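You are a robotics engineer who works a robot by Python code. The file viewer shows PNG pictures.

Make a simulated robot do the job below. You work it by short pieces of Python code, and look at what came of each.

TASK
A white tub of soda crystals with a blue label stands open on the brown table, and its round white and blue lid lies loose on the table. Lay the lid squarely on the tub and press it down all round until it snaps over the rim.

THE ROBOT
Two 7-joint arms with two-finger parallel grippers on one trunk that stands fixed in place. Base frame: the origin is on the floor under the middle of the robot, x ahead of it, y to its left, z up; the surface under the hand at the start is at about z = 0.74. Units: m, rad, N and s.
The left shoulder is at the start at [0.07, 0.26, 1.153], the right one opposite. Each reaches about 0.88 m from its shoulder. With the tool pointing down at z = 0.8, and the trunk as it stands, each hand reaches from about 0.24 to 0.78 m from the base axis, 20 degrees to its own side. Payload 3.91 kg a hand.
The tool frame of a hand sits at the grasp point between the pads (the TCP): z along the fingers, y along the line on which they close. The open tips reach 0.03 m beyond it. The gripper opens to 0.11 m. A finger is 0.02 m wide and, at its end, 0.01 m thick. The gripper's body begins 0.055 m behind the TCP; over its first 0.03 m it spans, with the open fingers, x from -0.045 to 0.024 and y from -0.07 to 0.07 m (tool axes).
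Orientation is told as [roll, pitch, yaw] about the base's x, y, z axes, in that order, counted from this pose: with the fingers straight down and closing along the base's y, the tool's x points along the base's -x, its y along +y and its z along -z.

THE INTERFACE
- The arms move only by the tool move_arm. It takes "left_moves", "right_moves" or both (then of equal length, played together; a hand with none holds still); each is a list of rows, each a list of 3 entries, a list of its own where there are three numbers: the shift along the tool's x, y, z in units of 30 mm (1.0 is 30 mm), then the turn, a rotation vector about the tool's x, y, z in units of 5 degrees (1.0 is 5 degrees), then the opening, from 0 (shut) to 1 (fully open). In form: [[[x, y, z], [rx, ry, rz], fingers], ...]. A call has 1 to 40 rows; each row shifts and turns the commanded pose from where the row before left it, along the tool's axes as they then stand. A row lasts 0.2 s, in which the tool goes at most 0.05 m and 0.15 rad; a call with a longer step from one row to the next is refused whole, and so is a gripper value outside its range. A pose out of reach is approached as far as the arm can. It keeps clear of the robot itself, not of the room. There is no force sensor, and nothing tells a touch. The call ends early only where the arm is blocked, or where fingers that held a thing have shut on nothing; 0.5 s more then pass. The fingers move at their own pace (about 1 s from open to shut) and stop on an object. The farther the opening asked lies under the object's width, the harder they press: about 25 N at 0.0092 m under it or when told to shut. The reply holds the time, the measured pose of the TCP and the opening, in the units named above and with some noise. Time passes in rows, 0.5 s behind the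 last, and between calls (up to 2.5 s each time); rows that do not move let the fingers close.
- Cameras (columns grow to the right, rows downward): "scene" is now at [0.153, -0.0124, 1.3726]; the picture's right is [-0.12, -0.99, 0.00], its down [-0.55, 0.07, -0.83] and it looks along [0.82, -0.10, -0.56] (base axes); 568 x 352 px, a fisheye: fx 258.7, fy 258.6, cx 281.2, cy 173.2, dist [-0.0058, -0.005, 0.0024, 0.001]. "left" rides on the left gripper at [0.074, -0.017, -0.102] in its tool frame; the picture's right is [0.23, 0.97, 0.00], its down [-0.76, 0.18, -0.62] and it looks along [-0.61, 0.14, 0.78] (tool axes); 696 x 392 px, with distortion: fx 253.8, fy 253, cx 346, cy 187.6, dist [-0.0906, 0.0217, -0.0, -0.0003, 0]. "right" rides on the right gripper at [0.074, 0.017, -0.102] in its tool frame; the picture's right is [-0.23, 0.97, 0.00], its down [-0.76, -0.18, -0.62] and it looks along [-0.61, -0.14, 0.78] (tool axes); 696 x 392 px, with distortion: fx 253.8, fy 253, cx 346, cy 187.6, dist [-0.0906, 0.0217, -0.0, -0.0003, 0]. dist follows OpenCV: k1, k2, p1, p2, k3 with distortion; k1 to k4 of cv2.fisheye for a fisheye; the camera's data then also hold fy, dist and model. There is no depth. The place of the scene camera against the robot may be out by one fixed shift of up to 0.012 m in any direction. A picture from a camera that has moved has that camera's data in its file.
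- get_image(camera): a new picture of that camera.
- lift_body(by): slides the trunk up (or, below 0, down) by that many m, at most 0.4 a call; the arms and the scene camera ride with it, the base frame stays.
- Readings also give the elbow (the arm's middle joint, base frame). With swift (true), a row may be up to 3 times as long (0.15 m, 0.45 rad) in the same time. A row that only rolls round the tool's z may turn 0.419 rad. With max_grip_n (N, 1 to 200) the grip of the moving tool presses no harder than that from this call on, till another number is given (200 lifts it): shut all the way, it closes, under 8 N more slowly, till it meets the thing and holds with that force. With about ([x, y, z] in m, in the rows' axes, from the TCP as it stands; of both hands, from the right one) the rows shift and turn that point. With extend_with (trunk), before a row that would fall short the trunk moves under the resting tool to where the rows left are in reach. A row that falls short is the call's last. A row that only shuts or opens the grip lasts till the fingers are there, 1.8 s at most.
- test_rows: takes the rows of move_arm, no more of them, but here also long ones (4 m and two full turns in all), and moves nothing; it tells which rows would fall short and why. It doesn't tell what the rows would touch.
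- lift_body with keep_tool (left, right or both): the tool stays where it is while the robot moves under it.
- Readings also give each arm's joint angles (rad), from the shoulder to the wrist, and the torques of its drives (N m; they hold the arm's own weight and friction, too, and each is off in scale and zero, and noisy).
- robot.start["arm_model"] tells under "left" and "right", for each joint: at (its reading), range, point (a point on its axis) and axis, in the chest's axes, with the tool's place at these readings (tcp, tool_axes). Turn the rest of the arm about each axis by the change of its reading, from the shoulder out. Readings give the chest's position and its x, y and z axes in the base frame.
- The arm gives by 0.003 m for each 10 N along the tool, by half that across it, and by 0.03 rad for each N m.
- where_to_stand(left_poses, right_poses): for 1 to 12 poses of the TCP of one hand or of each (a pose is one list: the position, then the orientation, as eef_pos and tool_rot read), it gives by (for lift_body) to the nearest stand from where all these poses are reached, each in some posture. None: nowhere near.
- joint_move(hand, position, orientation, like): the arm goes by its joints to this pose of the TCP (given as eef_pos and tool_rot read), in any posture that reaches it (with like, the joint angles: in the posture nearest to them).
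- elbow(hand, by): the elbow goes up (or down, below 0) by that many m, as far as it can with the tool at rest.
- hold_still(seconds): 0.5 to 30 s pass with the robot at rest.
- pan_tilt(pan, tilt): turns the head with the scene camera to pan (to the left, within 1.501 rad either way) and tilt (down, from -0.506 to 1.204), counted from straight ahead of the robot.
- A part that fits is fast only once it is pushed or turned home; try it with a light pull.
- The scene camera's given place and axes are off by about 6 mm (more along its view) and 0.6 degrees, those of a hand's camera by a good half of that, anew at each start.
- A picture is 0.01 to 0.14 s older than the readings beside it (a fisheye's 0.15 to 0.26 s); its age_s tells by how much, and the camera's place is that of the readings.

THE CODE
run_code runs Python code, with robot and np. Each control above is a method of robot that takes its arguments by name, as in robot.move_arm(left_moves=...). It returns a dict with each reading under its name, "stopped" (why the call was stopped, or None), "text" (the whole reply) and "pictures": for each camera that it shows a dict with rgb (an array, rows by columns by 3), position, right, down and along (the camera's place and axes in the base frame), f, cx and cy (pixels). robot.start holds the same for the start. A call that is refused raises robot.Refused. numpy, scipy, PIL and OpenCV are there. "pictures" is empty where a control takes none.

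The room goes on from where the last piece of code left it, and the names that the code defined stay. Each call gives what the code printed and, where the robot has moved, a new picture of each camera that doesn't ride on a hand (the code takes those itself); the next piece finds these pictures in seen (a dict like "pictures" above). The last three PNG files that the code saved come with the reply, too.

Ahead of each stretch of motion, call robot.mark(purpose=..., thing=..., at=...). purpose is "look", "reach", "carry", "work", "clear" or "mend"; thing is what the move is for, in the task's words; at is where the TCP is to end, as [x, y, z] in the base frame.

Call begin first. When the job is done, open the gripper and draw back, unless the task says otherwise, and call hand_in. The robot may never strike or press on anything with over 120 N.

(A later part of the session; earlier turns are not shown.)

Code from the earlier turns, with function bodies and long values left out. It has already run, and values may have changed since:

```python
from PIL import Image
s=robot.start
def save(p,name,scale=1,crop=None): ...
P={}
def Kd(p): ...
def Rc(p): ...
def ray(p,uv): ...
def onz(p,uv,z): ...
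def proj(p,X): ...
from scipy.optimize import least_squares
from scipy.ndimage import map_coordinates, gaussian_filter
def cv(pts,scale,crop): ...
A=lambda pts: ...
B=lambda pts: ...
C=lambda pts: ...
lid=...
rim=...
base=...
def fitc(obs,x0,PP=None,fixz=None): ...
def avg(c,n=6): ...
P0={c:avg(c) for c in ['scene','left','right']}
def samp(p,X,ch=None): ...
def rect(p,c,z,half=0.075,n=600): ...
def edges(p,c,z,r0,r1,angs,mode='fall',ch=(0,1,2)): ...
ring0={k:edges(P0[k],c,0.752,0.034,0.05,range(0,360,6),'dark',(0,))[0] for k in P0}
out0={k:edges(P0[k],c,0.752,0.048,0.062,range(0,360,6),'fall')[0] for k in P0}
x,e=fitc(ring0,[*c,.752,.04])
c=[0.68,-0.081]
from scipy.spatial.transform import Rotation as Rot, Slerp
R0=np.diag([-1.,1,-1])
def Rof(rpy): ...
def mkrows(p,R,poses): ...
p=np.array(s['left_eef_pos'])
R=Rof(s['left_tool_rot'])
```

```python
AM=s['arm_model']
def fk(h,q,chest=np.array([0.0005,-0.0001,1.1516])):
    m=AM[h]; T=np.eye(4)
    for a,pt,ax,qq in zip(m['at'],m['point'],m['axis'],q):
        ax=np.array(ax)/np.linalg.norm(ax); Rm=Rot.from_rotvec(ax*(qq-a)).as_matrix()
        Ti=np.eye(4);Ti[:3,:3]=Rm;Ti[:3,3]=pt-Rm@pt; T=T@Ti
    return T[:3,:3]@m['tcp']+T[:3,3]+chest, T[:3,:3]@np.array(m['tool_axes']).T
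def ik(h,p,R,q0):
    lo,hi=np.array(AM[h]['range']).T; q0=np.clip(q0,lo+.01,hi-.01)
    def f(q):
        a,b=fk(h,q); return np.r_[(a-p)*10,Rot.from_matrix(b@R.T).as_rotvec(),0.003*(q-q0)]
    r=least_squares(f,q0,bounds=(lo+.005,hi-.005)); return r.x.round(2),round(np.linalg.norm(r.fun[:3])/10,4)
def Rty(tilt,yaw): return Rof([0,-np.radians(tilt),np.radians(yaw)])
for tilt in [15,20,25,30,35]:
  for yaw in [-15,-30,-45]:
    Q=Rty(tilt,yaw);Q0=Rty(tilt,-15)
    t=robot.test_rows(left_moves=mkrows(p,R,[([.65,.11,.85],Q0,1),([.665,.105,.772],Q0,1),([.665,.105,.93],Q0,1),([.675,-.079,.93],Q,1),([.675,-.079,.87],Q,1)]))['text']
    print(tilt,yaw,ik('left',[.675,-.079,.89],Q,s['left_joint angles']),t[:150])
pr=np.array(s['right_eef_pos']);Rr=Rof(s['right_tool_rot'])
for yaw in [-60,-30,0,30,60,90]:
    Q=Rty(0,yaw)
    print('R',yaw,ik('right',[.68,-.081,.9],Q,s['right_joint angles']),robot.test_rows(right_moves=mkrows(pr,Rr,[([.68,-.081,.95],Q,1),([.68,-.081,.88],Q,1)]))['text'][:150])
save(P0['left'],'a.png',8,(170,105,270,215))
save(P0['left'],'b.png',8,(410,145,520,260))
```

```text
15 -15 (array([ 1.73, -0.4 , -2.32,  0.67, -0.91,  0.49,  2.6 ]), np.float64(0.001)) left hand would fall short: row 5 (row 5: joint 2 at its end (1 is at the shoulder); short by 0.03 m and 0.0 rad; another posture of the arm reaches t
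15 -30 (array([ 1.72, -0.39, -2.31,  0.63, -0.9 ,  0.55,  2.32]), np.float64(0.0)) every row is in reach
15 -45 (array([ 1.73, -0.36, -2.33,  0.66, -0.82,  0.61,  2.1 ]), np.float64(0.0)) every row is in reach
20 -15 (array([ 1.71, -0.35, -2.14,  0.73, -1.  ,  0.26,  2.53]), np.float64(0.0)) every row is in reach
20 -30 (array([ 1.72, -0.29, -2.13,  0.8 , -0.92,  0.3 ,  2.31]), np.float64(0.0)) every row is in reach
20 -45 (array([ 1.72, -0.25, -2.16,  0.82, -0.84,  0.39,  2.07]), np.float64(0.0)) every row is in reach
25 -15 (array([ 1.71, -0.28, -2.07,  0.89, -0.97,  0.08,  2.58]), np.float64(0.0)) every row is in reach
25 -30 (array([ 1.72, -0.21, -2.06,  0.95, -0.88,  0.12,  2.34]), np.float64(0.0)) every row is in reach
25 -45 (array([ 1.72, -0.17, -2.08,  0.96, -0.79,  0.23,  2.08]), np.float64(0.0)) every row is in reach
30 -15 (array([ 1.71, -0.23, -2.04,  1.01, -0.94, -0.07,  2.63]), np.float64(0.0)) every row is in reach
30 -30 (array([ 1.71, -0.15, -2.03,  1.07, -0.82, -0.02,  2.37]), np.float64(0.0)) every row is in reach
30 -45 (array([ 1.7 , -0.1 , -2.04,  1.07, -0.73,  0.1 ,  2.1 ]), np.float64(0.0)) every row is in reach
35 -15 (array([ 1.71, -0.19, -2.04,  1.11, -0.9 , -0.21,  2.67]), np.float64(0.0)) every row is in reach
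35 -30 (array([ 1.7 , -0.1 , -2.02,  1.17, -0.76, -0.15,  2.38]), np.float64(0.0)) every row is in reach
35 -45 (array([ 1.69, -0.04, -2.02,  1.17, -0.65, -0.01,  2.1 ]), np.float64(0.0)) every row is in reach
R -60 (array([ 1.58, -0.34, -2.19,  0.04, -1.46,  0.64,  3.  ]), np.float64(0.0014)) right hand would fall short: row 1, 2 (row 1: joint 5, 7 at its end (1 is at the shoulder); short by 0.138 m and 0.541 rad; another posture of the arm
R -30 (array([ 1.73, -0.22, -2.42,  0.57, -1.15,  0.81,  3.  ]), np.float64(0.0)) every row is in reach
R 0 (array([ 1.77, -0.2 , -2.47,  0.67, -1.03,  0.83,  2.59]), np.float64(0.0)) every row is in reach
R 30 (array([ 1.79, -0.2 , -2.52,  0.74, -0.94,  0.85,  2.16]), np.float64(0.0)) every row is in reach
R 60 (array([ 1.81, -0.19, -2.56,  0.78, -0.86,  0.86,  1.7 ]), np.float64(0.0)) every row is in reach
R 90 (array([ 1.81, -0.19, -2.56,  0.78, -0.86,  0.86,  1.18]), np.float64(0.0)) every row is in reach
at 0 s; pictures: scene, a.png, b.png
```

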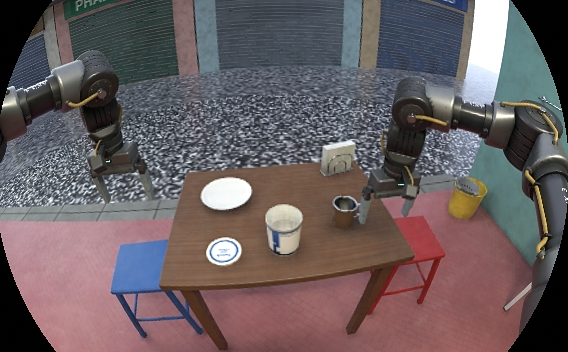

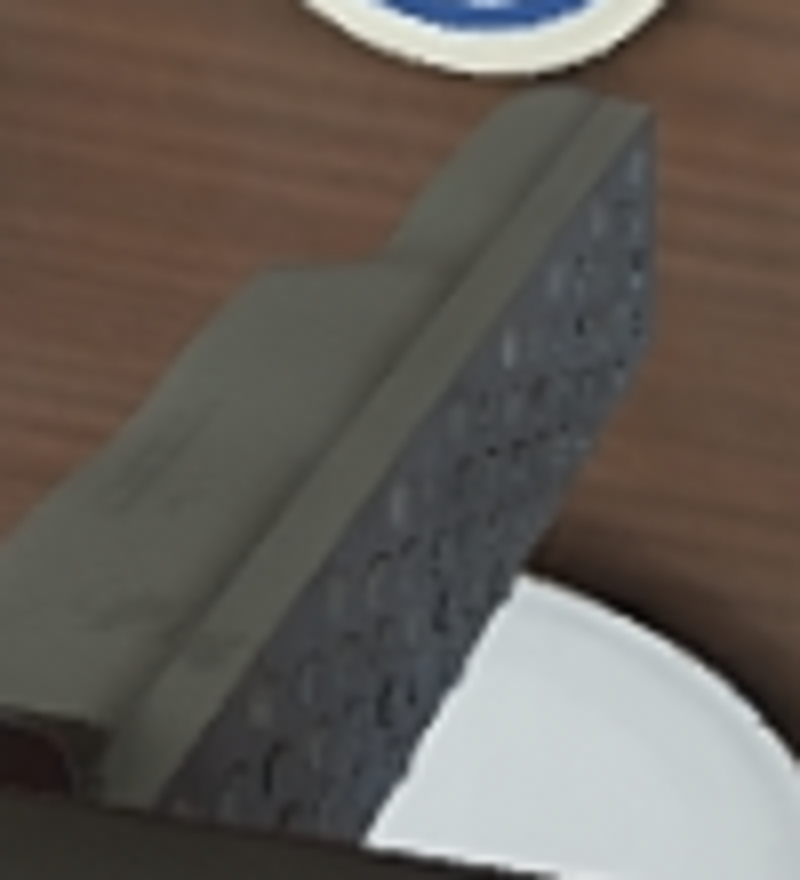

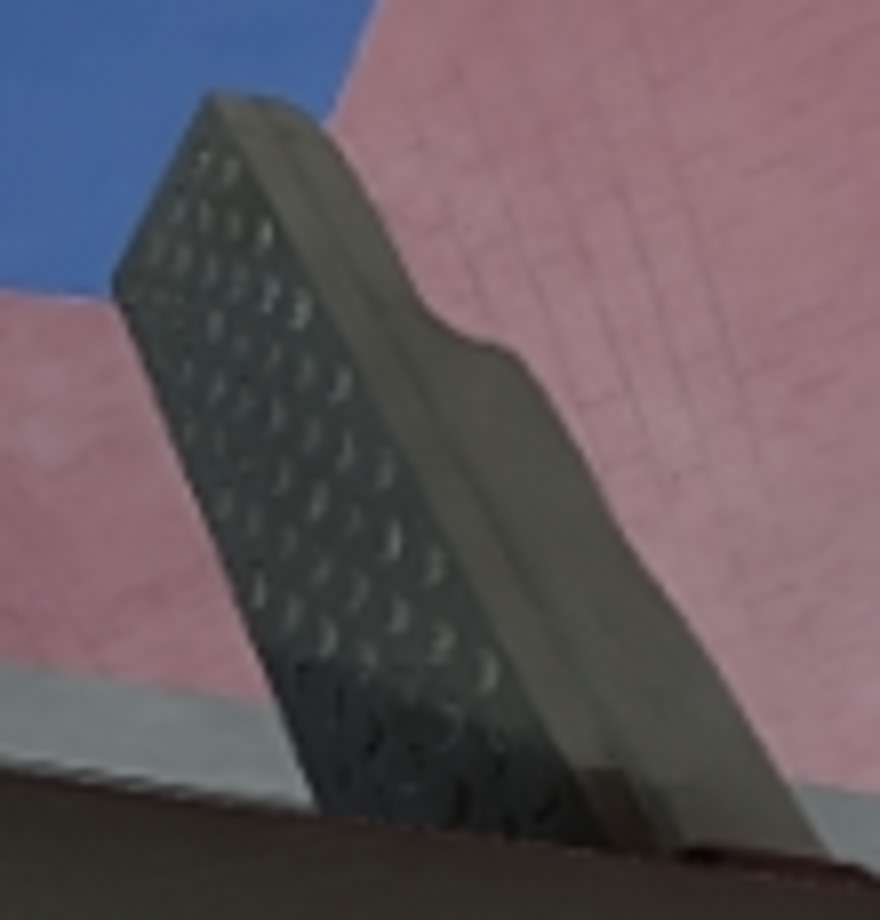

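```python
pl=P0['left']
Rcl_t=Rc(pl)@R0   # approx
print(Rc(pl)@R, R.T@(pl['position']-p))
# nominal mount
def nominal(h):
    sg=-1 if h=='left' else 1
    pos=np.array([0.074,0.017*sg,-0.102])
    return pos
fo=np.vstack([cv([(652,108),(655,330)],8,(170,105)),cv([(213,93),(112,290)],8,(410,145))])
fm=np.array([[.01,-.055,.03],[-.01,-.055,.03],[.01,.055,.03],[-.01,.055,.03]])
tcp0=np.array(AM['left']['tcp'])+s['chest position']; Rt0=np.array(AM['left']['tool_axes']).T
print('cam in tool',Rt0.T@(pl['position']-tcp0),Rc(pl)@Rt0)
print(proj(pl,tcp0+fm@Rt0.T),fo)
d=ray(pl,fo)@Rt0;o=Rt0.T@(pl['position']-tcp0)
print(o+d*((0.03-o[2])/d[:,2])[:,None])
# base of tub and lid skirt
for k in base:
    for z in [0.738,0.743]:
        print(k,z,fitc({k:base[k]},[.68,-.081,z,.046],fixz=z))
sk=cv([(75,900),(115,740),(200,590),(350,430),(500,315),(700,205),(900,135)],12,(606,40))
tp=cv([(130,920),(175,770),(270,630),(420,470),(550,365),(750,255),(950,165)],12,(606,40))
for z in [0.738,0.740,0.742,0.744,0.746]:
    print(z,np.linalg.norm(onz(P0['right'],sk,z)[:,:2]-[.6704,.1073],axis=1).round(4))
print(np.linalg.norm(onz(P0['right'],tp,.752)[:,:2]-[.6704,.1073],axis=1).round(4))
print('table corners',onz(P0['scene'],np.array([(320,571),(829,512),(373,346),(712,323)])/2,0.743))
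print(onz(P0['left'],np.array([(724,58)])/2,0.743),onz(P0['right'],np.array([(449,210)])/2,0.743))
print('plate',onz(P0['scene'],np.array([(450,419),(401,392),(504,382)])/2,0.76),'mug',onz(P0['scene'],np.array([(689,405)])/2,0.83))
```

```text
[[ 0.22703308  0.97388459  0.00218868]
 [-0.76299979  0.17926709 -0.62104317]
 [-0.60521673  0.13932739  0.7837733 ]] [ 0.07541652 -0.01602421 -0.10025688]
cam in tool [ 0.07443814 -0.01577288 -0.1007761 ] [[ 2.27520148e-01  9.73773502e-01 -1.50938644e-05]
 [-7.63345610e-01  1.78344393e-01 -6.20884067e-01]
 [-6.04597719e-01  1.41275280e-01  7.83902465e-01]]
[[249.23371038 116.4382716 ]
 [249.03162566 147.63965555]
 [435.7238004  155.63648158]
 [422.46714868 181.28184888]] [[251.0625 118.0625]
 [251.4375 145.8125]
 [436.1875 156.1875]
 [423.5625 180.8125]]
[[ 0.009249   -0.05399007  0.03      ]
 [-0.00842721 -0.05358852  0.03      ]
 [ 0.00970824  0.05544863  0.03      ]
 [-0.00947837  0.0555468   0.03      ]]
scene 0.738 (array([ 0.6863, -0.084 ,  0.738 ,  0.0455]), np.float64(0.00017))
scene 0.743 (array([ 0.6821, -0.0835,  0.743 ,  0.0451]), np.float64(0.00017))
left 0.738 (array([ 0.6845, -0.0888,  0.738 ,  0.0477]), np.float64(0.00028))
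left 0.743 (array([ 0.6825, -0.0846,  0.743 ,  0.0472]), np.float64(0.00028))
right 0.738 (array([ 0.6845, -0.076 ,  0.738 ,  0.0475]), np.float64(0.00035))
right 0.743 (array([ 0.6814, -0.0792,  0.743 ,  0.0468]), np.float64(0.00035))
0.738 [0.0508 0.0496 0.0503 0.0507 0.0514 0.0524 0.0535]
0.74 [0.0522 0.0517 0.0526 0.053  0.0534 0.0538 0.0542]
0.742 [0.0537 0.0538 0.0549 0.0552 0.0554 0.0553 0.0551]
0.744 [0.0552 0.056  0.0573 0.0575 0.0574 0.0569 0.0561]
0.746 [0.0568 0.0581 0.0596 0.0598 0.0595 0.0585 0.0571]
[0.0553 0.0554 0.0547 0.0549 0.0554 0.0543 0.0553]
table corners [[ 0.54432061  0.29504669  0.743     ]
 [ 0.5541877  -0.49510921  0.743     ]
 [ 1.13602336  0.30631028  0.743     ]
 [ 1.14027703 -0.49451255  0.743     ]]
[[0.55402495 0.29725543 0.743     ]] [[ 0.55538421 -0.48688739  0.743     ]]
plate [[0.85035683 0.10652949 0.76      ]
 [0.93761423 0.20848005 0.76      ]
 [0.94845741 0.00604058 0.76      ]] mug [[ 0.75805574 -0.29449743  0.83      ]]
at 0 s; pictures: none, as the robot has not moved
```

```python
from scipy.interpolate import BSpline
from math import comb
CMD={'left':[np.array([0.596,0.282,1.0588]),Rof([0,0,0]),1.0],'right':[np.array([0.5487,-0.3156,0.9755]),Rof([0,0,0]),1.0]}
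def bez(pts,t):
    n=len(pts)-1; return sum(comb(n,i)*t**i*(1-t)**(n-i)*np.array(q,float) for i,q in enumerate(pts))
def path(h,q,Q=None,g=None,n=5,via=(),start=None,ease=True):
    p0,Ra,g0=start or CMD[h]; Q=Ra if Q is None else Q; g=g0 if g is None else g
    sl=Slerp([0,1],Rot.from_matrix([Ra,Q])); out=[]
    for i in range(1,n+1):
        t=i/n; t=t*t*(3-2*t) if ease else t
        out.append((bez([p0,*via,q],t),sl(min(t,1)).as_matrix(),g))
    return out
LOG=[]
def show(r,h):
    print(h,'t',r['clock'],'pos',r[h+'_eef_pos'],'cmd',CMD[h][0].round(4),'rot',r[h+'_tool_rot'],'w',r[h+'_gripper_width'],'stopped',r['stopped'])
    print('   q',r[h+'_joint angles'],'tau',r[h+'_joint torques'],'chest',r.get('chest position'))
def go(left=None,right=None,**kw):
    a={}
    for h,ps in (('left',left),('right',right)):
        if ps: a[h+'_moves']=mkrows(CMD[h][0],CMD[h][1],ps)
    r=robot.move_arm(**a,**kw); LOG.append(r)
    for h,ps in (('left',left),('right',right)):
        if ps: CMD[h]=[np.array(ps[-1][0],float),ps[-1][1],ps[-1][2]]; show(r,h)
    if r['stopped']: print(r['text'])
    return r
Qg=Rty(20,-20)
corner=np.array([0.01,0,0.03])
tgt=np.array([0.669,0.105,0.815])-Qg@corner
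print(tgt)
ps=path('left',tgt,Qg,n=13,via=[tgt+[-0.01,0.01,0.11]])
print(robot.test_rows(left_moves=mkrows(*CMD['left'][:2],ps))['text'])
robot.mark(purpose='reach',thing='the lid',at=tgt.round(3).tolist())
r=go(left=ps)
L1=avg('left'); r1=r
save(L1,'a.png',2)
```

```text
[0.66818841 0.1052954  0.84661098]
every row is in reach
left t 3.0 pos [0.6672, 0.1052, 0.8467] cmd [0.6682 0.1053 0.8466] rot [0.001, -0.347, -0.349] w 0.1102 stopped None
   q [1.703, 0.188, -2.084, 1.312, -0.888, -0.007, 2.396] tau [23.14, -1.6, 6.45, -1.46, 0.48, -0.33, 0.02] chest [0.0006, 0.0, 1.1518]
at 3 s; pictures: scene, a.png
```

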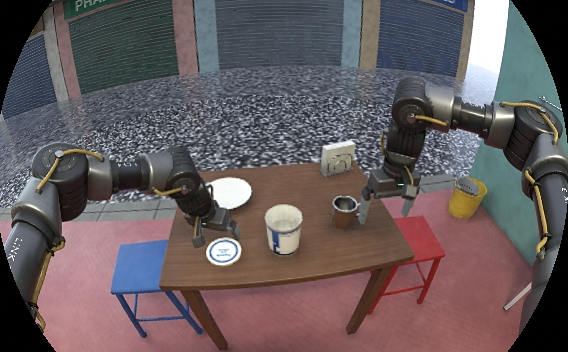

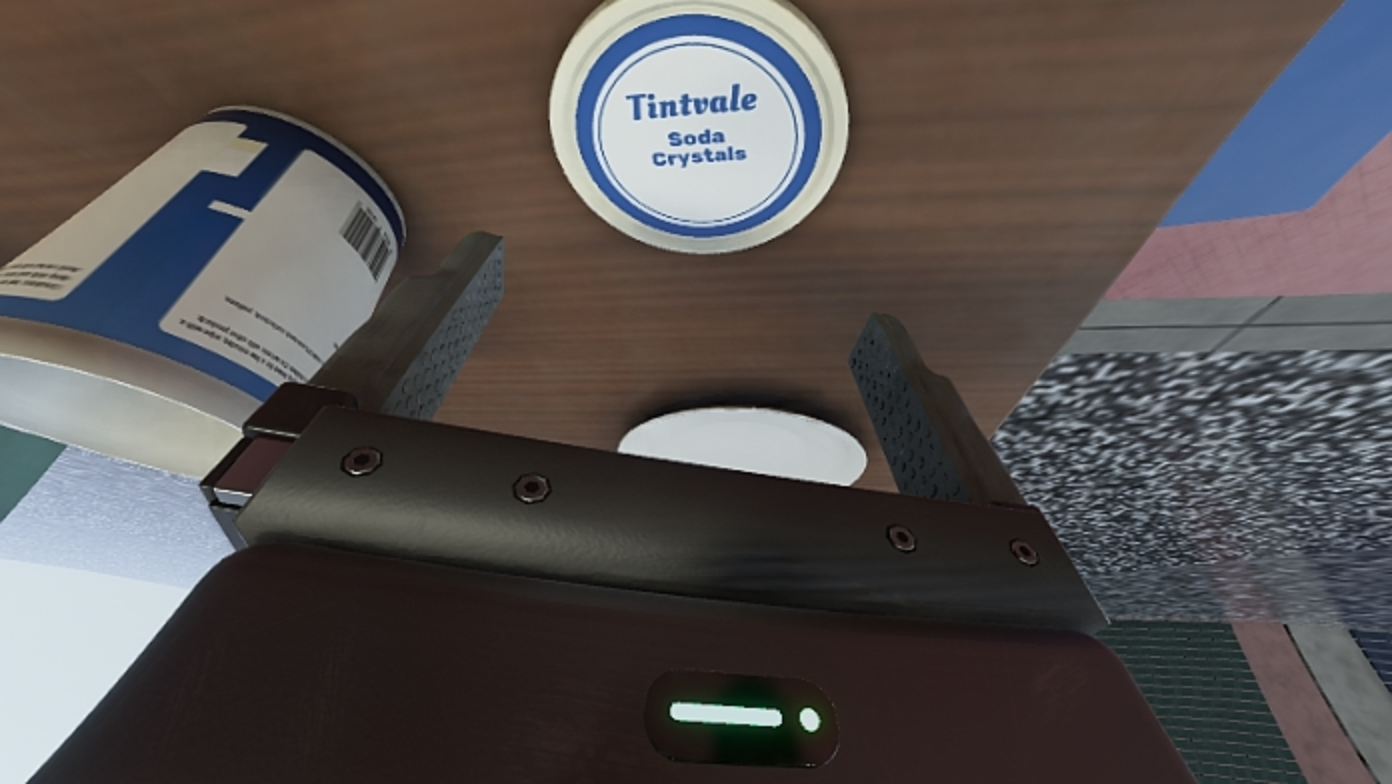

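```python
c=[0.669,0.105]
ring1=edges(L1,c,0.753,0.0375,0.05,range(0,360,4),'dark',(0,))[0]
ro1=edges(L1,c,0.753,0.041,0.049,range(0,360,4),'rise',(0,))[0]
out1=edges(L1,c,0.753,0.049,0.062,range(0,360,4),'fall')[0]
ro0=edges(P0['left'],[.67,.104],0.753,0.041,0.049,range(0,360,4),'rise',(0,))[0]
for z in [0.746,0.748,0.75,0.752,0.754,0.756]:
    print(z,fitc({'a':ro1},[*c,z,.04],{'a':L1},z),fitc({'a':ro0},[*c,z,.04],{'a':P0['left']},z),fitc({'a':out1},[*c,z,.04],{'a':L1},z))
Image.fromarray(rect(L1,c,0.753,n=900)).save('a.png')
R1=avg('right');S1=avg('scene')
save(R1,'b.png',5,(470,20,696,240))
save(L1,'c.png',5,(0,40,230,260))
```

```text
0.746 (array([0.6733, 0.1026, 0.746 , 0.0475]), np.float64(0.00212)) (array([0.6723, 0.1016, 0.746 , 0.0451]), np.float64(0.00019)) (array([0.6717, 0.1027, 0.746 , 0.0578]), np.float64(0.00311))
0.748 (array([0.672 , 0.1029, 0.748 , 0.0469]), np.float64(0.0021)) (array([0.6716, 0.1024, 0.748 , 0.0449]), np.float64(0.00018)) (array([0.6704, 0.103 , 0.748 , 0.0571]), np.float64(0.00307))
0.75 (array([0.6707, 0.1031, 0.75  , 0.0464]), np.float64(0.00207)) (array([0.6709, 0.1032, 0.75  , 0.0447]), np.float64(0.00018)) (array([0.6692, 0.1033, 0.75  , 0.0565]), np.float64(0.00303))
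0.752 (array([0.6695, 0.1034, 0.752 , 0.0458]), np.float64(0.00205)) (array([0.6701, 0.104 , 0.752 , 0.0445]), np.float64(0.00018)) (array([0.6679, 0.1035, 0.752 , 0.0558]), np.float64(0.003))
0.754 (array([0.6682, 0.1037, 0.754 , 0.0453]), np.float64(0.00202)) (array([0.6694, 0.1048, 0.754 , 0.0442]), np.float64(0.00018)) (array([0.6667, 0.1038, 0.754 , 0.0551]), np.float64(0.00296))
0.756 (array([0.6669, 0.1039, 0.756 , 0.0447]), np.float64(0.002)) (array([0.6687, 0.1056, 0.756 , 0.044 ]), np.float64(0.00018)) (array([0.6654, 0.104 , 0.756 , 0.0544]), np.float64(0.00293))
at 3 s; pictures: a.png, b.png, c.png
```

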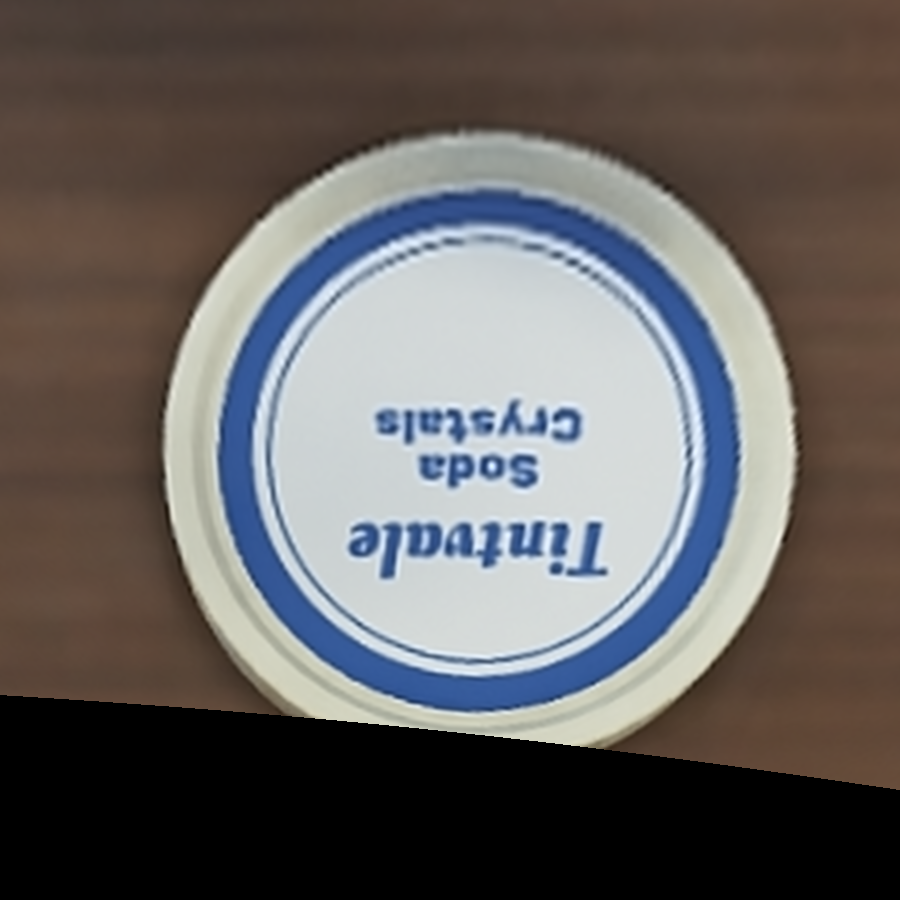

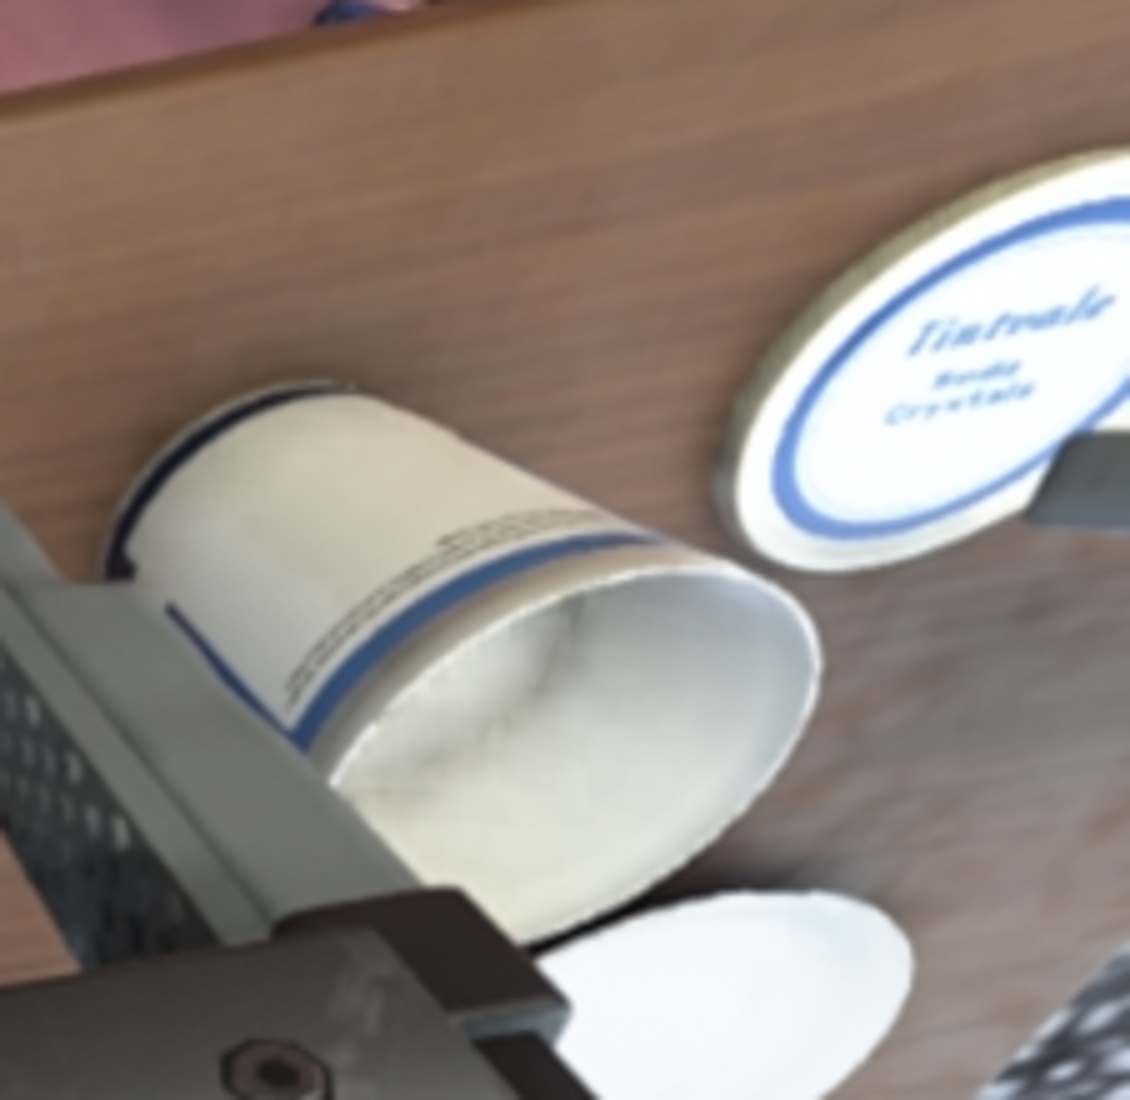

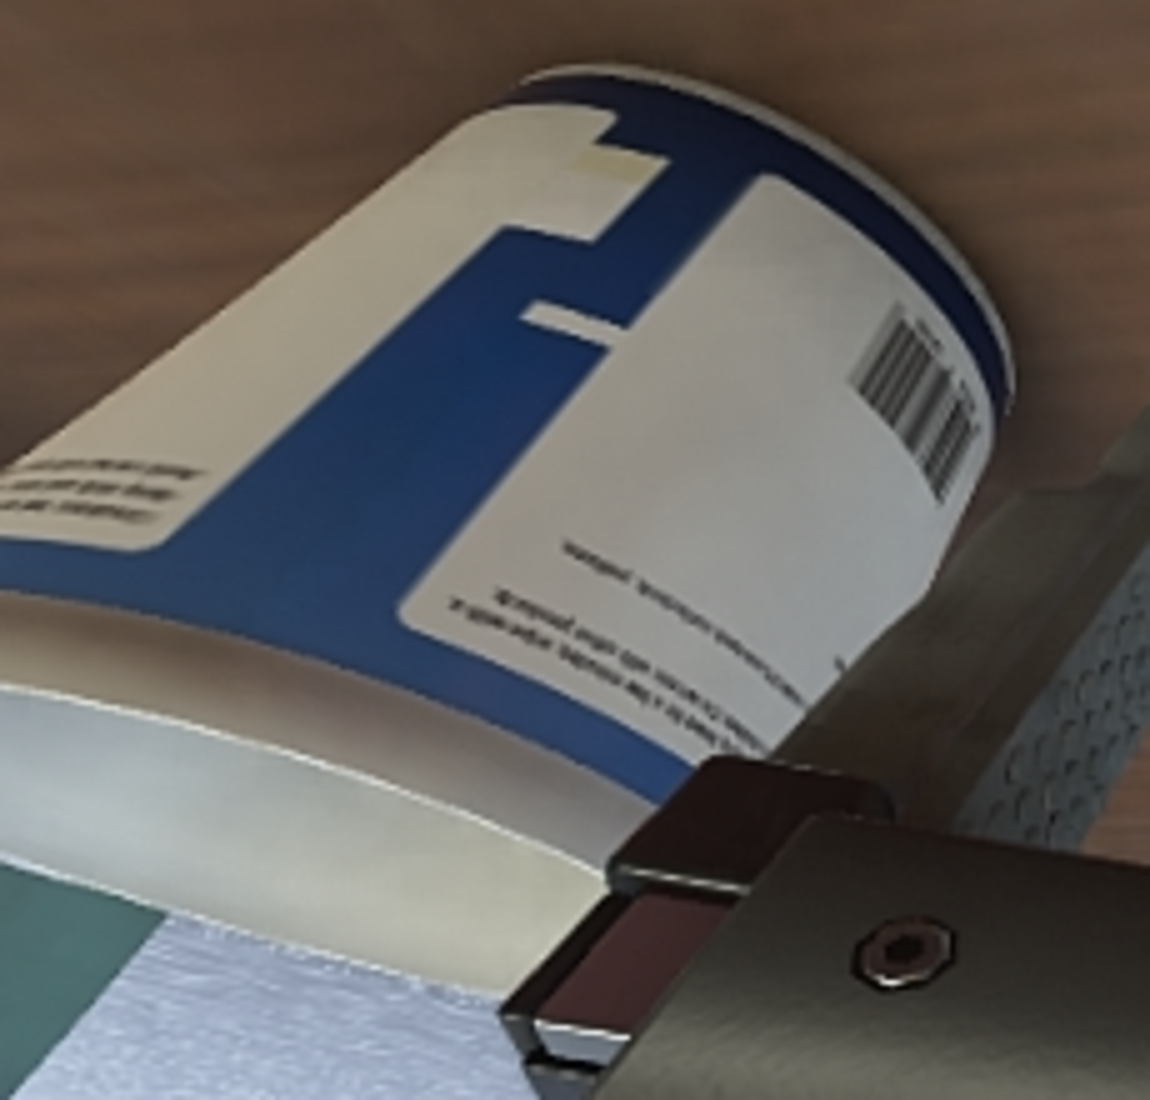

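```python
c1=[0.669,0.100]
ring1=edges(L1,c1,0.753,0.0365,0.048,range(0,360,6),'dark',(0,))[0]
ro1=edges(L1,c1,0.753,0.041,0.047,range(0,360,6),'rise',(0,))[0]
out1=edges(L1,c1,0.753,0.049,0.058,range(-110,111,5),'fall')[0]
for z in [0.746,0.748,0.75,0.752,0.754,0.756]:
    print(z,fitc({'a':ro1},[*c,z,.04],{'a':L1},z),fitc({'a':ring1},[*c,z,.04],{'a':L1},z),fitc({'a':out1},[*c,z,.04],{'a':L1},z))
for nm,(tp_,Rt) in {'cmd':CMD['left'][:2],'read':(np.array(r1['left_eef_pos']),Rof(r1['left_tool_rot'])),'fk':fk('left',r1['left_joint angles'])}.items():
    print(nm,tp_.round(4),(Rt.T@(L1['position']-tp_)).round(4),(Rc(L1)@Rt).round(4).tolist())
save(L1,'a.png',7,(265,0,435,135))
save(P0['left'],'b.png',9,(0,20,150,135))
```

```text
0.746 (array([0.6733, 0.0991, 0.746 , 0.0453]), np.float64(0.00014)) (array([0.6734, 0.0992, 0.746 , 0.0423]), np.float64(0.00011)) (array([0.6738, 0.099 , 0.746 , 0.0549]), np.float64(0.00014))
0.748 (array([0.672 , 0.0994, 0.748 , 0.0448]), np.float64(0.00013)) (array([0.6721, 0.0995, 0.748 , 0.0418]), np.float64(0.00011)) (array([0.6725, 0.0993, 0.748 , 0.0543]), np.float64(0.00014))
0.75 (array([0.6707, 0.0997, 0.75  , 0.0443]), np.float64(0.00013)) (array([0.6708, 0.0998, 0.75  , 0.0413]), np.float64(0.0001)) (array([0.6712, 0.0996, 0.75  , 0.0536]), np.float64(0.00014))
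0.752 (array([0.6694, 0.1   , 0.752 , 0.0438]), np.float64(0.00013)) (array([0.6695, 0.1001, 0.752 , 0.0408]), np.float64(0.0001)) (array([0.6699, 0.0999, 0.752 , 0.053 ]), np.float64(0.00014))
0.754 (array([0.6681, 0.1003, 0.754 , 0.0432]), np.float64(0.00013)) (array([0.6682, 0.1004, 0.754 , 0.0403]), np.float64(0.0001)) (array([0.6686, 0.1002, 0.754 , 0.0524]), np.float64(0.00013))
0.756 (array([0.6669, 0.1006, 0.756 , 0.0427]), np.float64(0.00013)) (array([0.667 , 0.1007, 0.756 , 0.0398]), np.float64(0.0001)) (array([0.6673, 0.1005, 0.756 , 0.0517]), np.float64(0.00013))
cmd [0.6682 0.1053 0.8466] [ 0.0743 -0.0171 -0.1022] [[0.226, 0.9741, -0.003], [-0.7632, 0.1752, -0.622], [-0.6054, 0.1429, 0.783]]
read [0.6672 0.1052 0.8467] [ 0.0737 -0.0165 -0.1016] [[0.226, 0.9741, -0.0015], [-0.7619, 0.1758, -0.6234], [-0.607, 0.142, 0.7819]]
fk [0.6669 0.1048 0.8455] [ 0.0731 -0.0161 -0.1027] [[0.2268, 0.9739, -0.001], [-0.7617, 0.1767, -0.6234], [-0.6069, 0.1421, 0.7819]]
at 3 s; pictures: a.png, b.png
```

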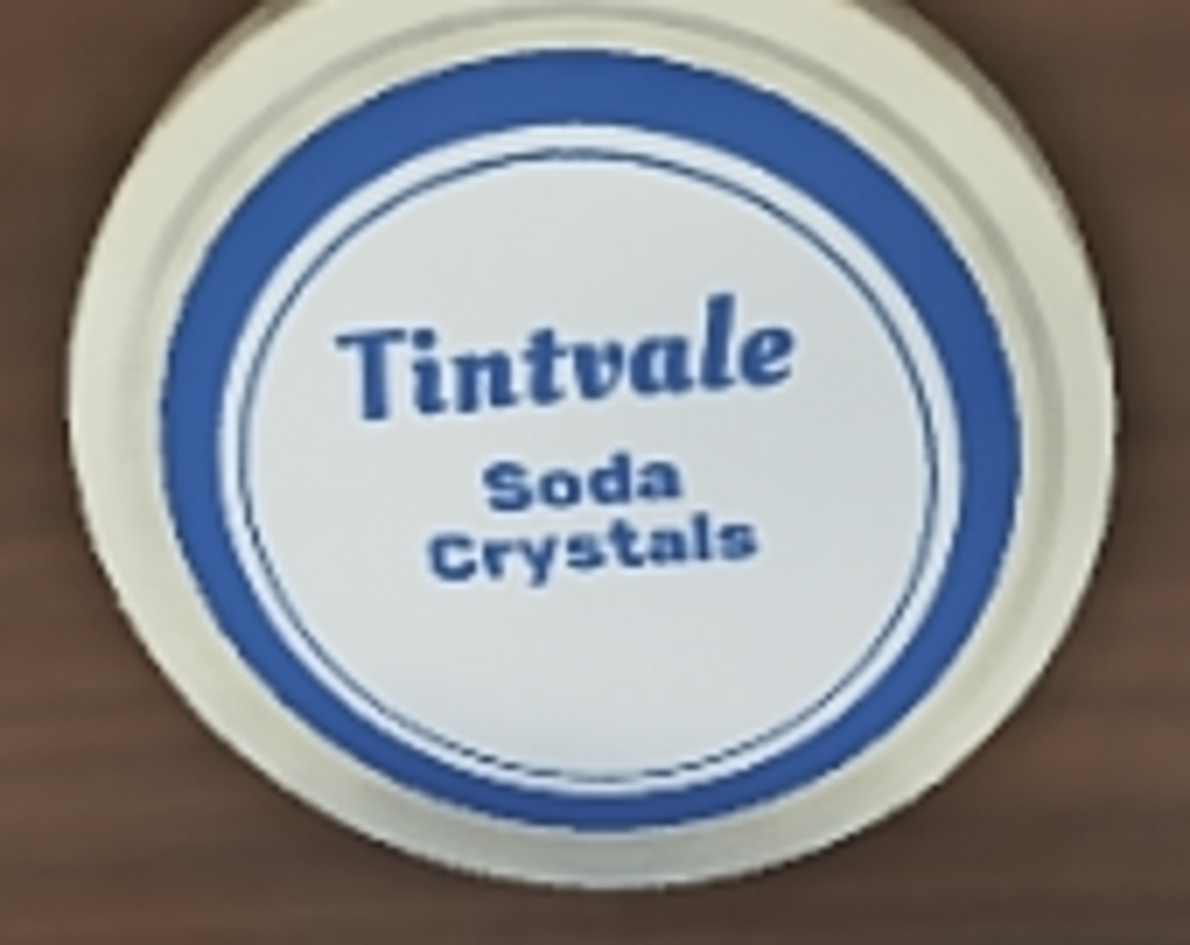

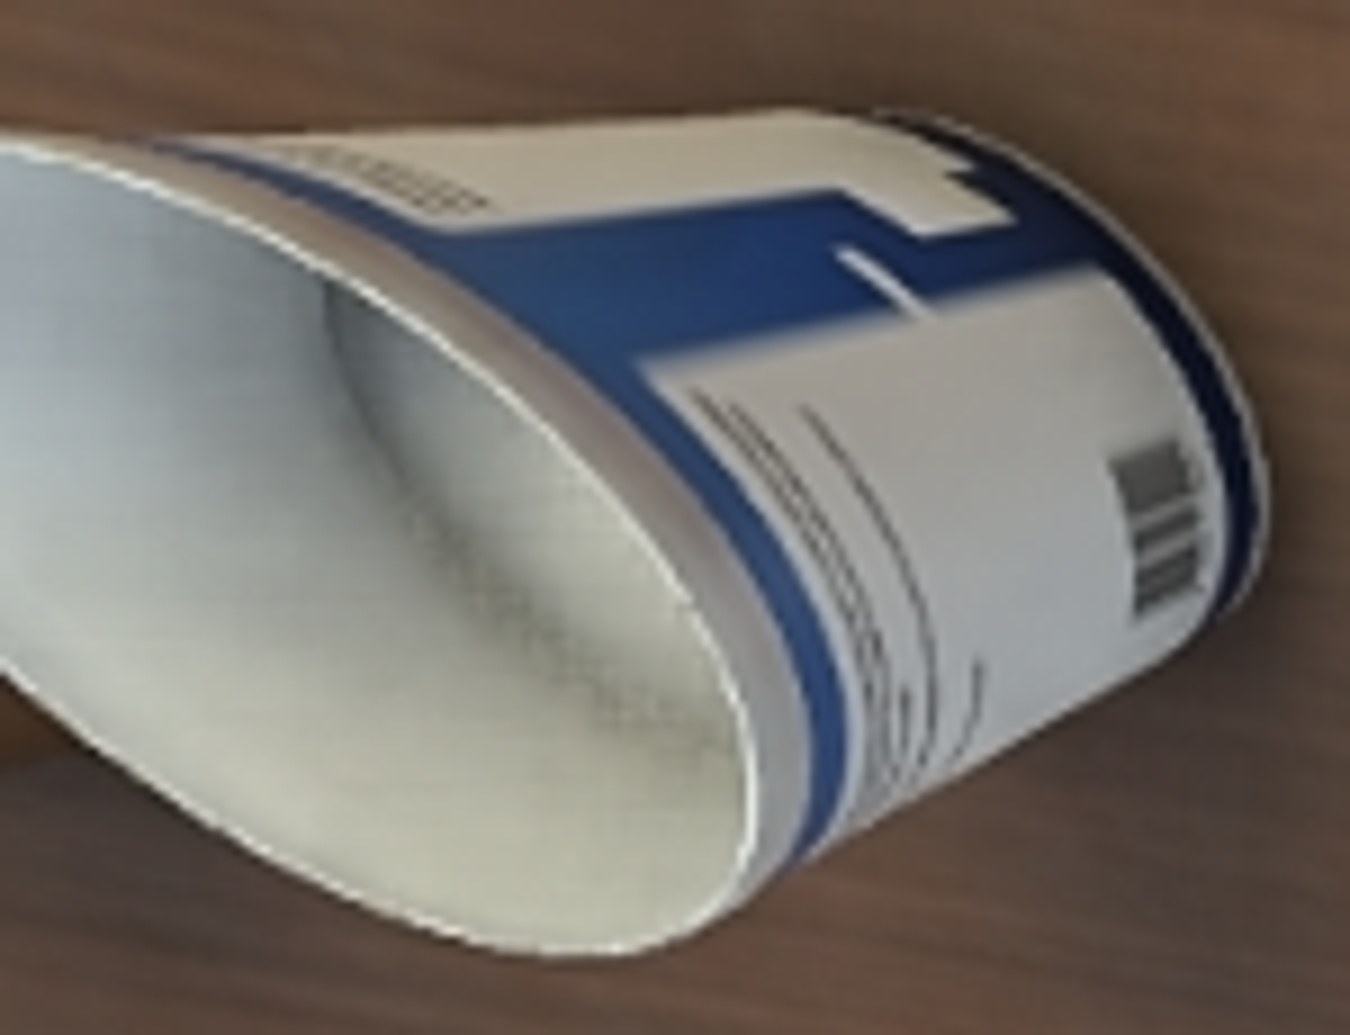

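```python
def adj(p,e):
    # e: shift(3) and turn(3) in camera axes, focal scale, k1
    q=dict(p); M=Rc(p); q['position']=p['position']+e[:3]@M
    q['right'],q['down'],q['along']=Rot.from_rotvec(e[3:6]).as_matrix().T@M
    if len(e)>6:
        q['f']=p['f']*(1+e[6]); q['fy']=p['fy']*(1+e[6]); q['cx']=p['cx']+e[7]*100; q['cy']=p['cy']+e[8]*100
    return q
def cres(p,uv,c,z,r):
    # pixel distance of the points from the projected circle
    a=np.linspace(0,2*np.pi,361); C_=proj(p,np.c_[c[0]+r*np.cos(a),c[1]+r*np.sin(a),np.full(361,z)])
    mid=(C_[1:]+C_[:-1])/2; t=np.diff(C_,axis=0); t/=np.linalg.norm(t,axis=1)[:,None]
    i=np.argmin(((uv[:,None]-mid[None])**2).sum(-1),1); d=uv-mid[i]
    return d[:,0]*t[i,1]-d[:,1]*t[i,0]
V={'S0':(P0['scene'],'S'),'R0':(P0['right'],'R'),'L0':(P0['left'],'L'),'L1':(L1,'L')}
rimL0=edges(P0['left'],[.6786,-.0796],.8684,0.048,0.054,range(0,360,8),'max')[0]
rimR0=edges(R1,[.6816,-.0816],.8684,0.049,0.055,range(20,250,8),'max')[0]
E=lambda pts: cv(pts,5,(0,40)); F=lambda pts: cv(pts,9,(0,20))
CO=[('S0','ring',ring0['scene'][::2],.5),('R0','ring',ring0['right'][::2],.5),('L0','ring',ring0['left'][::2],.4),('L1','ring',ring1[::2],.4),
    ('L1','out',out1[::2],.4),('L0','rim',rimL0,.5),('R0','rim',rimR0,.7),('S0','rim',rim['scene'],1.),
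    ('L1','rim',E([(5,686),(150,715),(300,758),(450,812),(580,876),(5,861),(150,907),(300,950)]),.5),
    ('L1','base',E([(540,73),(600,64),(700,83),(800,134),(900,215),(980,302),(1015,380)]),.5),
    ('L0','base',F([(920,114),(1020,165),(1120,252),(1220,380),(1269,500),(1250,590)]),.5),
    ('R0','base',base['right'],.7),('S0','base',base['scene'],.7)]
PT=[{'L0':F([(838,250)]),'L1':E([(525,309)])},{'L0':F([(1014,221)]),'L1':E([(669,160)])},{'L0':F([(920,237)]),'L1':E([(591,240)])},
    {'L0':F([(1138,617)]),'L1':E([(940,503)])},{'L0':F([(836,188)]),'L1':E([(504,226)])},
    {'L0':np.array([(724,58)])/2-.25,'S0':np.array([(320,571)])/2-.25},{'R0':np.array([(449,210)])/2-.25,'S0':np.array([(829,512)])/2-.25}]
def tri(ps,uvs):
    A_=np.zeros((3,3));b=np.zeros(3)
    for p_,uv in zip(ps,uvs):
        d=ray(p_,uv)[0];M=np.eye(3)-np.outer(d,d);A_+=M;b+=M@p_['position']
    return np.linalg.solve(A_,b)
CT=dict(L1); CT['position']=np.array([0.074,-0.0168,-0.1018]); M=np.array([[0.2265,0.974,0],[-0.7624,0.1773,-0.6223],[-0.6061,0.141,0.7828]])
U,_,Vt=np.linalg.svd(M); CT['right'],CT['down'],CT['along']=U@Vt
names=['lx','ly','lz','rr','ro','dz','tx','ty','tz','tr','bz','br','rnd']
g0=np.array([.67,.1,.751,.0413,.0535,.0005,.68,-.082,.867,.051,.742,.047,.0005])
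def BA(si=0.004,verbose=True):
    lv=[k for k in V if V[k][1]=='L']
    def cams(x):
        e={'L':x[13:22],'R':x[22:31],'S':x[31:40]}; o={}
        for k,(p_,m) in V.items():
            if m=='L': i=40+6*lv.index(k); p_=adj(p_,x[i:i+6])
            o[k]=adj(p_,e[m])
        return o,e
    def f(x):
        g=dict(zip(names,x)); cm,e=cams(x)
        cir={'ring':((g['lx'],g['ly']),g['lz'],g['rr']),'out':((g['lx'],g['ly']),g['lz']+g['dz'],g['ro']),'rim':((g['tx'],g['ty']),g['tz'],g['tr']),'base':((g['tx'],g['ty']),g['bz'],g['br'])}
        o=[cres(cm[v],uv,*cir[n])/sg for v,n,uv,sg in CO]
        for j,pt in enumerate(PT):
            X=tri([cm[k] for k in pt],pt.values()); o+= [(proj(cm[k],X)-uv).ravel()/(.5 if 'S0' not in pt else 1.5) for k,uv in pt.items()]
        f2=fm.copy(); f2[:,0]-=np.sign(f2[:,0])*g['rnd']; f2[:,2]-=g['rnd']
        o.append((proj(adj(CT,e['L']),f2)-fo).ravel()/.5)
        o+=[e['L']/np.r_[[.0025]*3,[.005]*3,si,si*3,si*3],e['R']/np.r_[[.0025]*3,[.005]*3,si,si*3,si*3],e['S']/np.r_[[.007]*3,[.009]*3,si,si*3,si*3],x[40:]/np.tile([.0005]*3+[.0015]*3,len(lv)),[(g['rnd']-.0005)/.0005]]
        return np.concatenate(o)
    r=least_squares(f,np.r_[g0,np.zeros(27+6*len(lv))],x_scale=.001,loss='soft_l1')
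    sd=np.sqrt(np.diag(np.linalg.inv(r.jac.T@r.jac)))
    cm,e=cams(r.x)
    if verbose:
        print('cost',r.cost,len(r.fun)); print({n:(round(float(a),4),round(float(b),4)) for n,a,b in zip(names,r.x,sd)})
        for k in e: print(k,e[k].round(4))
        print(r.x[40:].round(4))
    return dict(zip(names,r.x)),cm,e
G,CM,EE=BA(0.0001);G,CM,EE=BA(0.004)
```

```text
cost 38.11250646517369 304
{'lx': (0.6709, 0.0008), 'ly': (0.1004, 0.0006), 'lz': (0.7466, 0.0012), 'rr': (0.0421, 0.0002), 'ro': (0.0545, 0.0003), 'dz': (0.0004, 0.0003), 'tx': (0.6804, 0.0009), 'ty': (-0.0865, 0.0009), 'tz': (0.8636, 0.0009), 'tr': (0.0508, 0.0002), 'bz': (0.7436, 0.0015), 'br': (0.0466, 0.0006), 'rnd': (0.0007, 0.0003)}
L [ 0.0005  0.0002 -0.001   0.0041 -0.001   0.0007 -0.     -0.      0.    ]
R [-0.0003 -0.      0.0046  0.0002 -0.0072 -0.0062  0.     -0.      0.    ]
S [ 0.0031  0.0022  0.0105 -0.0033  0.0028  0.007   0.     -0.     -0.    ]
[-0.0002  0.0002 -0.0001 -0.0012 -0.0015 -0.0002  0.0002 -0.0002 -0.0001
  0.0022  0.0013  0.0007]
cost 37.916708575097324 304
{'lx': (0.6709, 0.0008), 'ly': (0.1004, 0.0006), 'lz': (0.7465, 0.0013), 'rr': (0.0421, 0.0002), 'ro': (0.0545, 0.0003), 'dz': (0.0004, 0.0003), 'tx': (0.6804, 0.0009), 'ty': (-0.0865, 0.001), 'tz': (0.8636, 0.0009), 'tr': (0.0508, 0.0003), 'bz': (0.7435, 0.0015), 'br': (0.0466, 0.0007), 'rnd': (0.0007, 0.0003)}
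L [ 0.0004  0.0002 -0.0009  0.0039 -0.0011  0.0006 -0.0006 -0.0011  0.0004]
R [-0.0004  0.      0.0043 -0.0001 -0.0069 -0.0059  0.0013 -0.0003  0.0023]
S [ 0.003   0.0019  0.0093 -0.0029  0.0024  0.0071  0.0015 -0.0014 -0.0022]
[-0.0002  0.0002 -0.0001 -0.0012 -0.0015 -0.0002  0.0002 -0.0002 -0.0001
  0.0023  0.0013  0.0007]
at 3 s; pictures: none, as the robot has not moved
```

```python
fw=np.array([np.cos(np.radians(-20)),np.sin(np.radians(-20)),0]); lt=np.array([-fw[1],fw[0],0])
tgt=np.array([G['lx'],G['ly'],0.758])+0.011*fw-Qg@corner
robot.mark(purpose='reach',thing='the lid',at=tgt.round(3).tolist())
r2=go(left=path('left',tgt,Qg,n=6))
L2=avg('left'); save(L2,'a.png',5,(215,20,485,210))
R2=avg('right'); save(R2,'b.png',10,(596,40,696,150))
```

```text
left t 4.5 pos [0.6801, 0.0971, 0.7894] cmd [0.6804 0.0969 0.7896] rot [0.001, -0.347, -0.349] w 0.1102 stopped None
   q [1.58, 0.124, -2.103, 1.14, -0.826, -0.012, 2.316] tau [24.11, -1.87, 5.56, -1.18, 0.6, -0.22, 0.11] chest [0.0005, -0.0001, 1.1518]
at 5 s; pictures: scene, a.png, b.png
```

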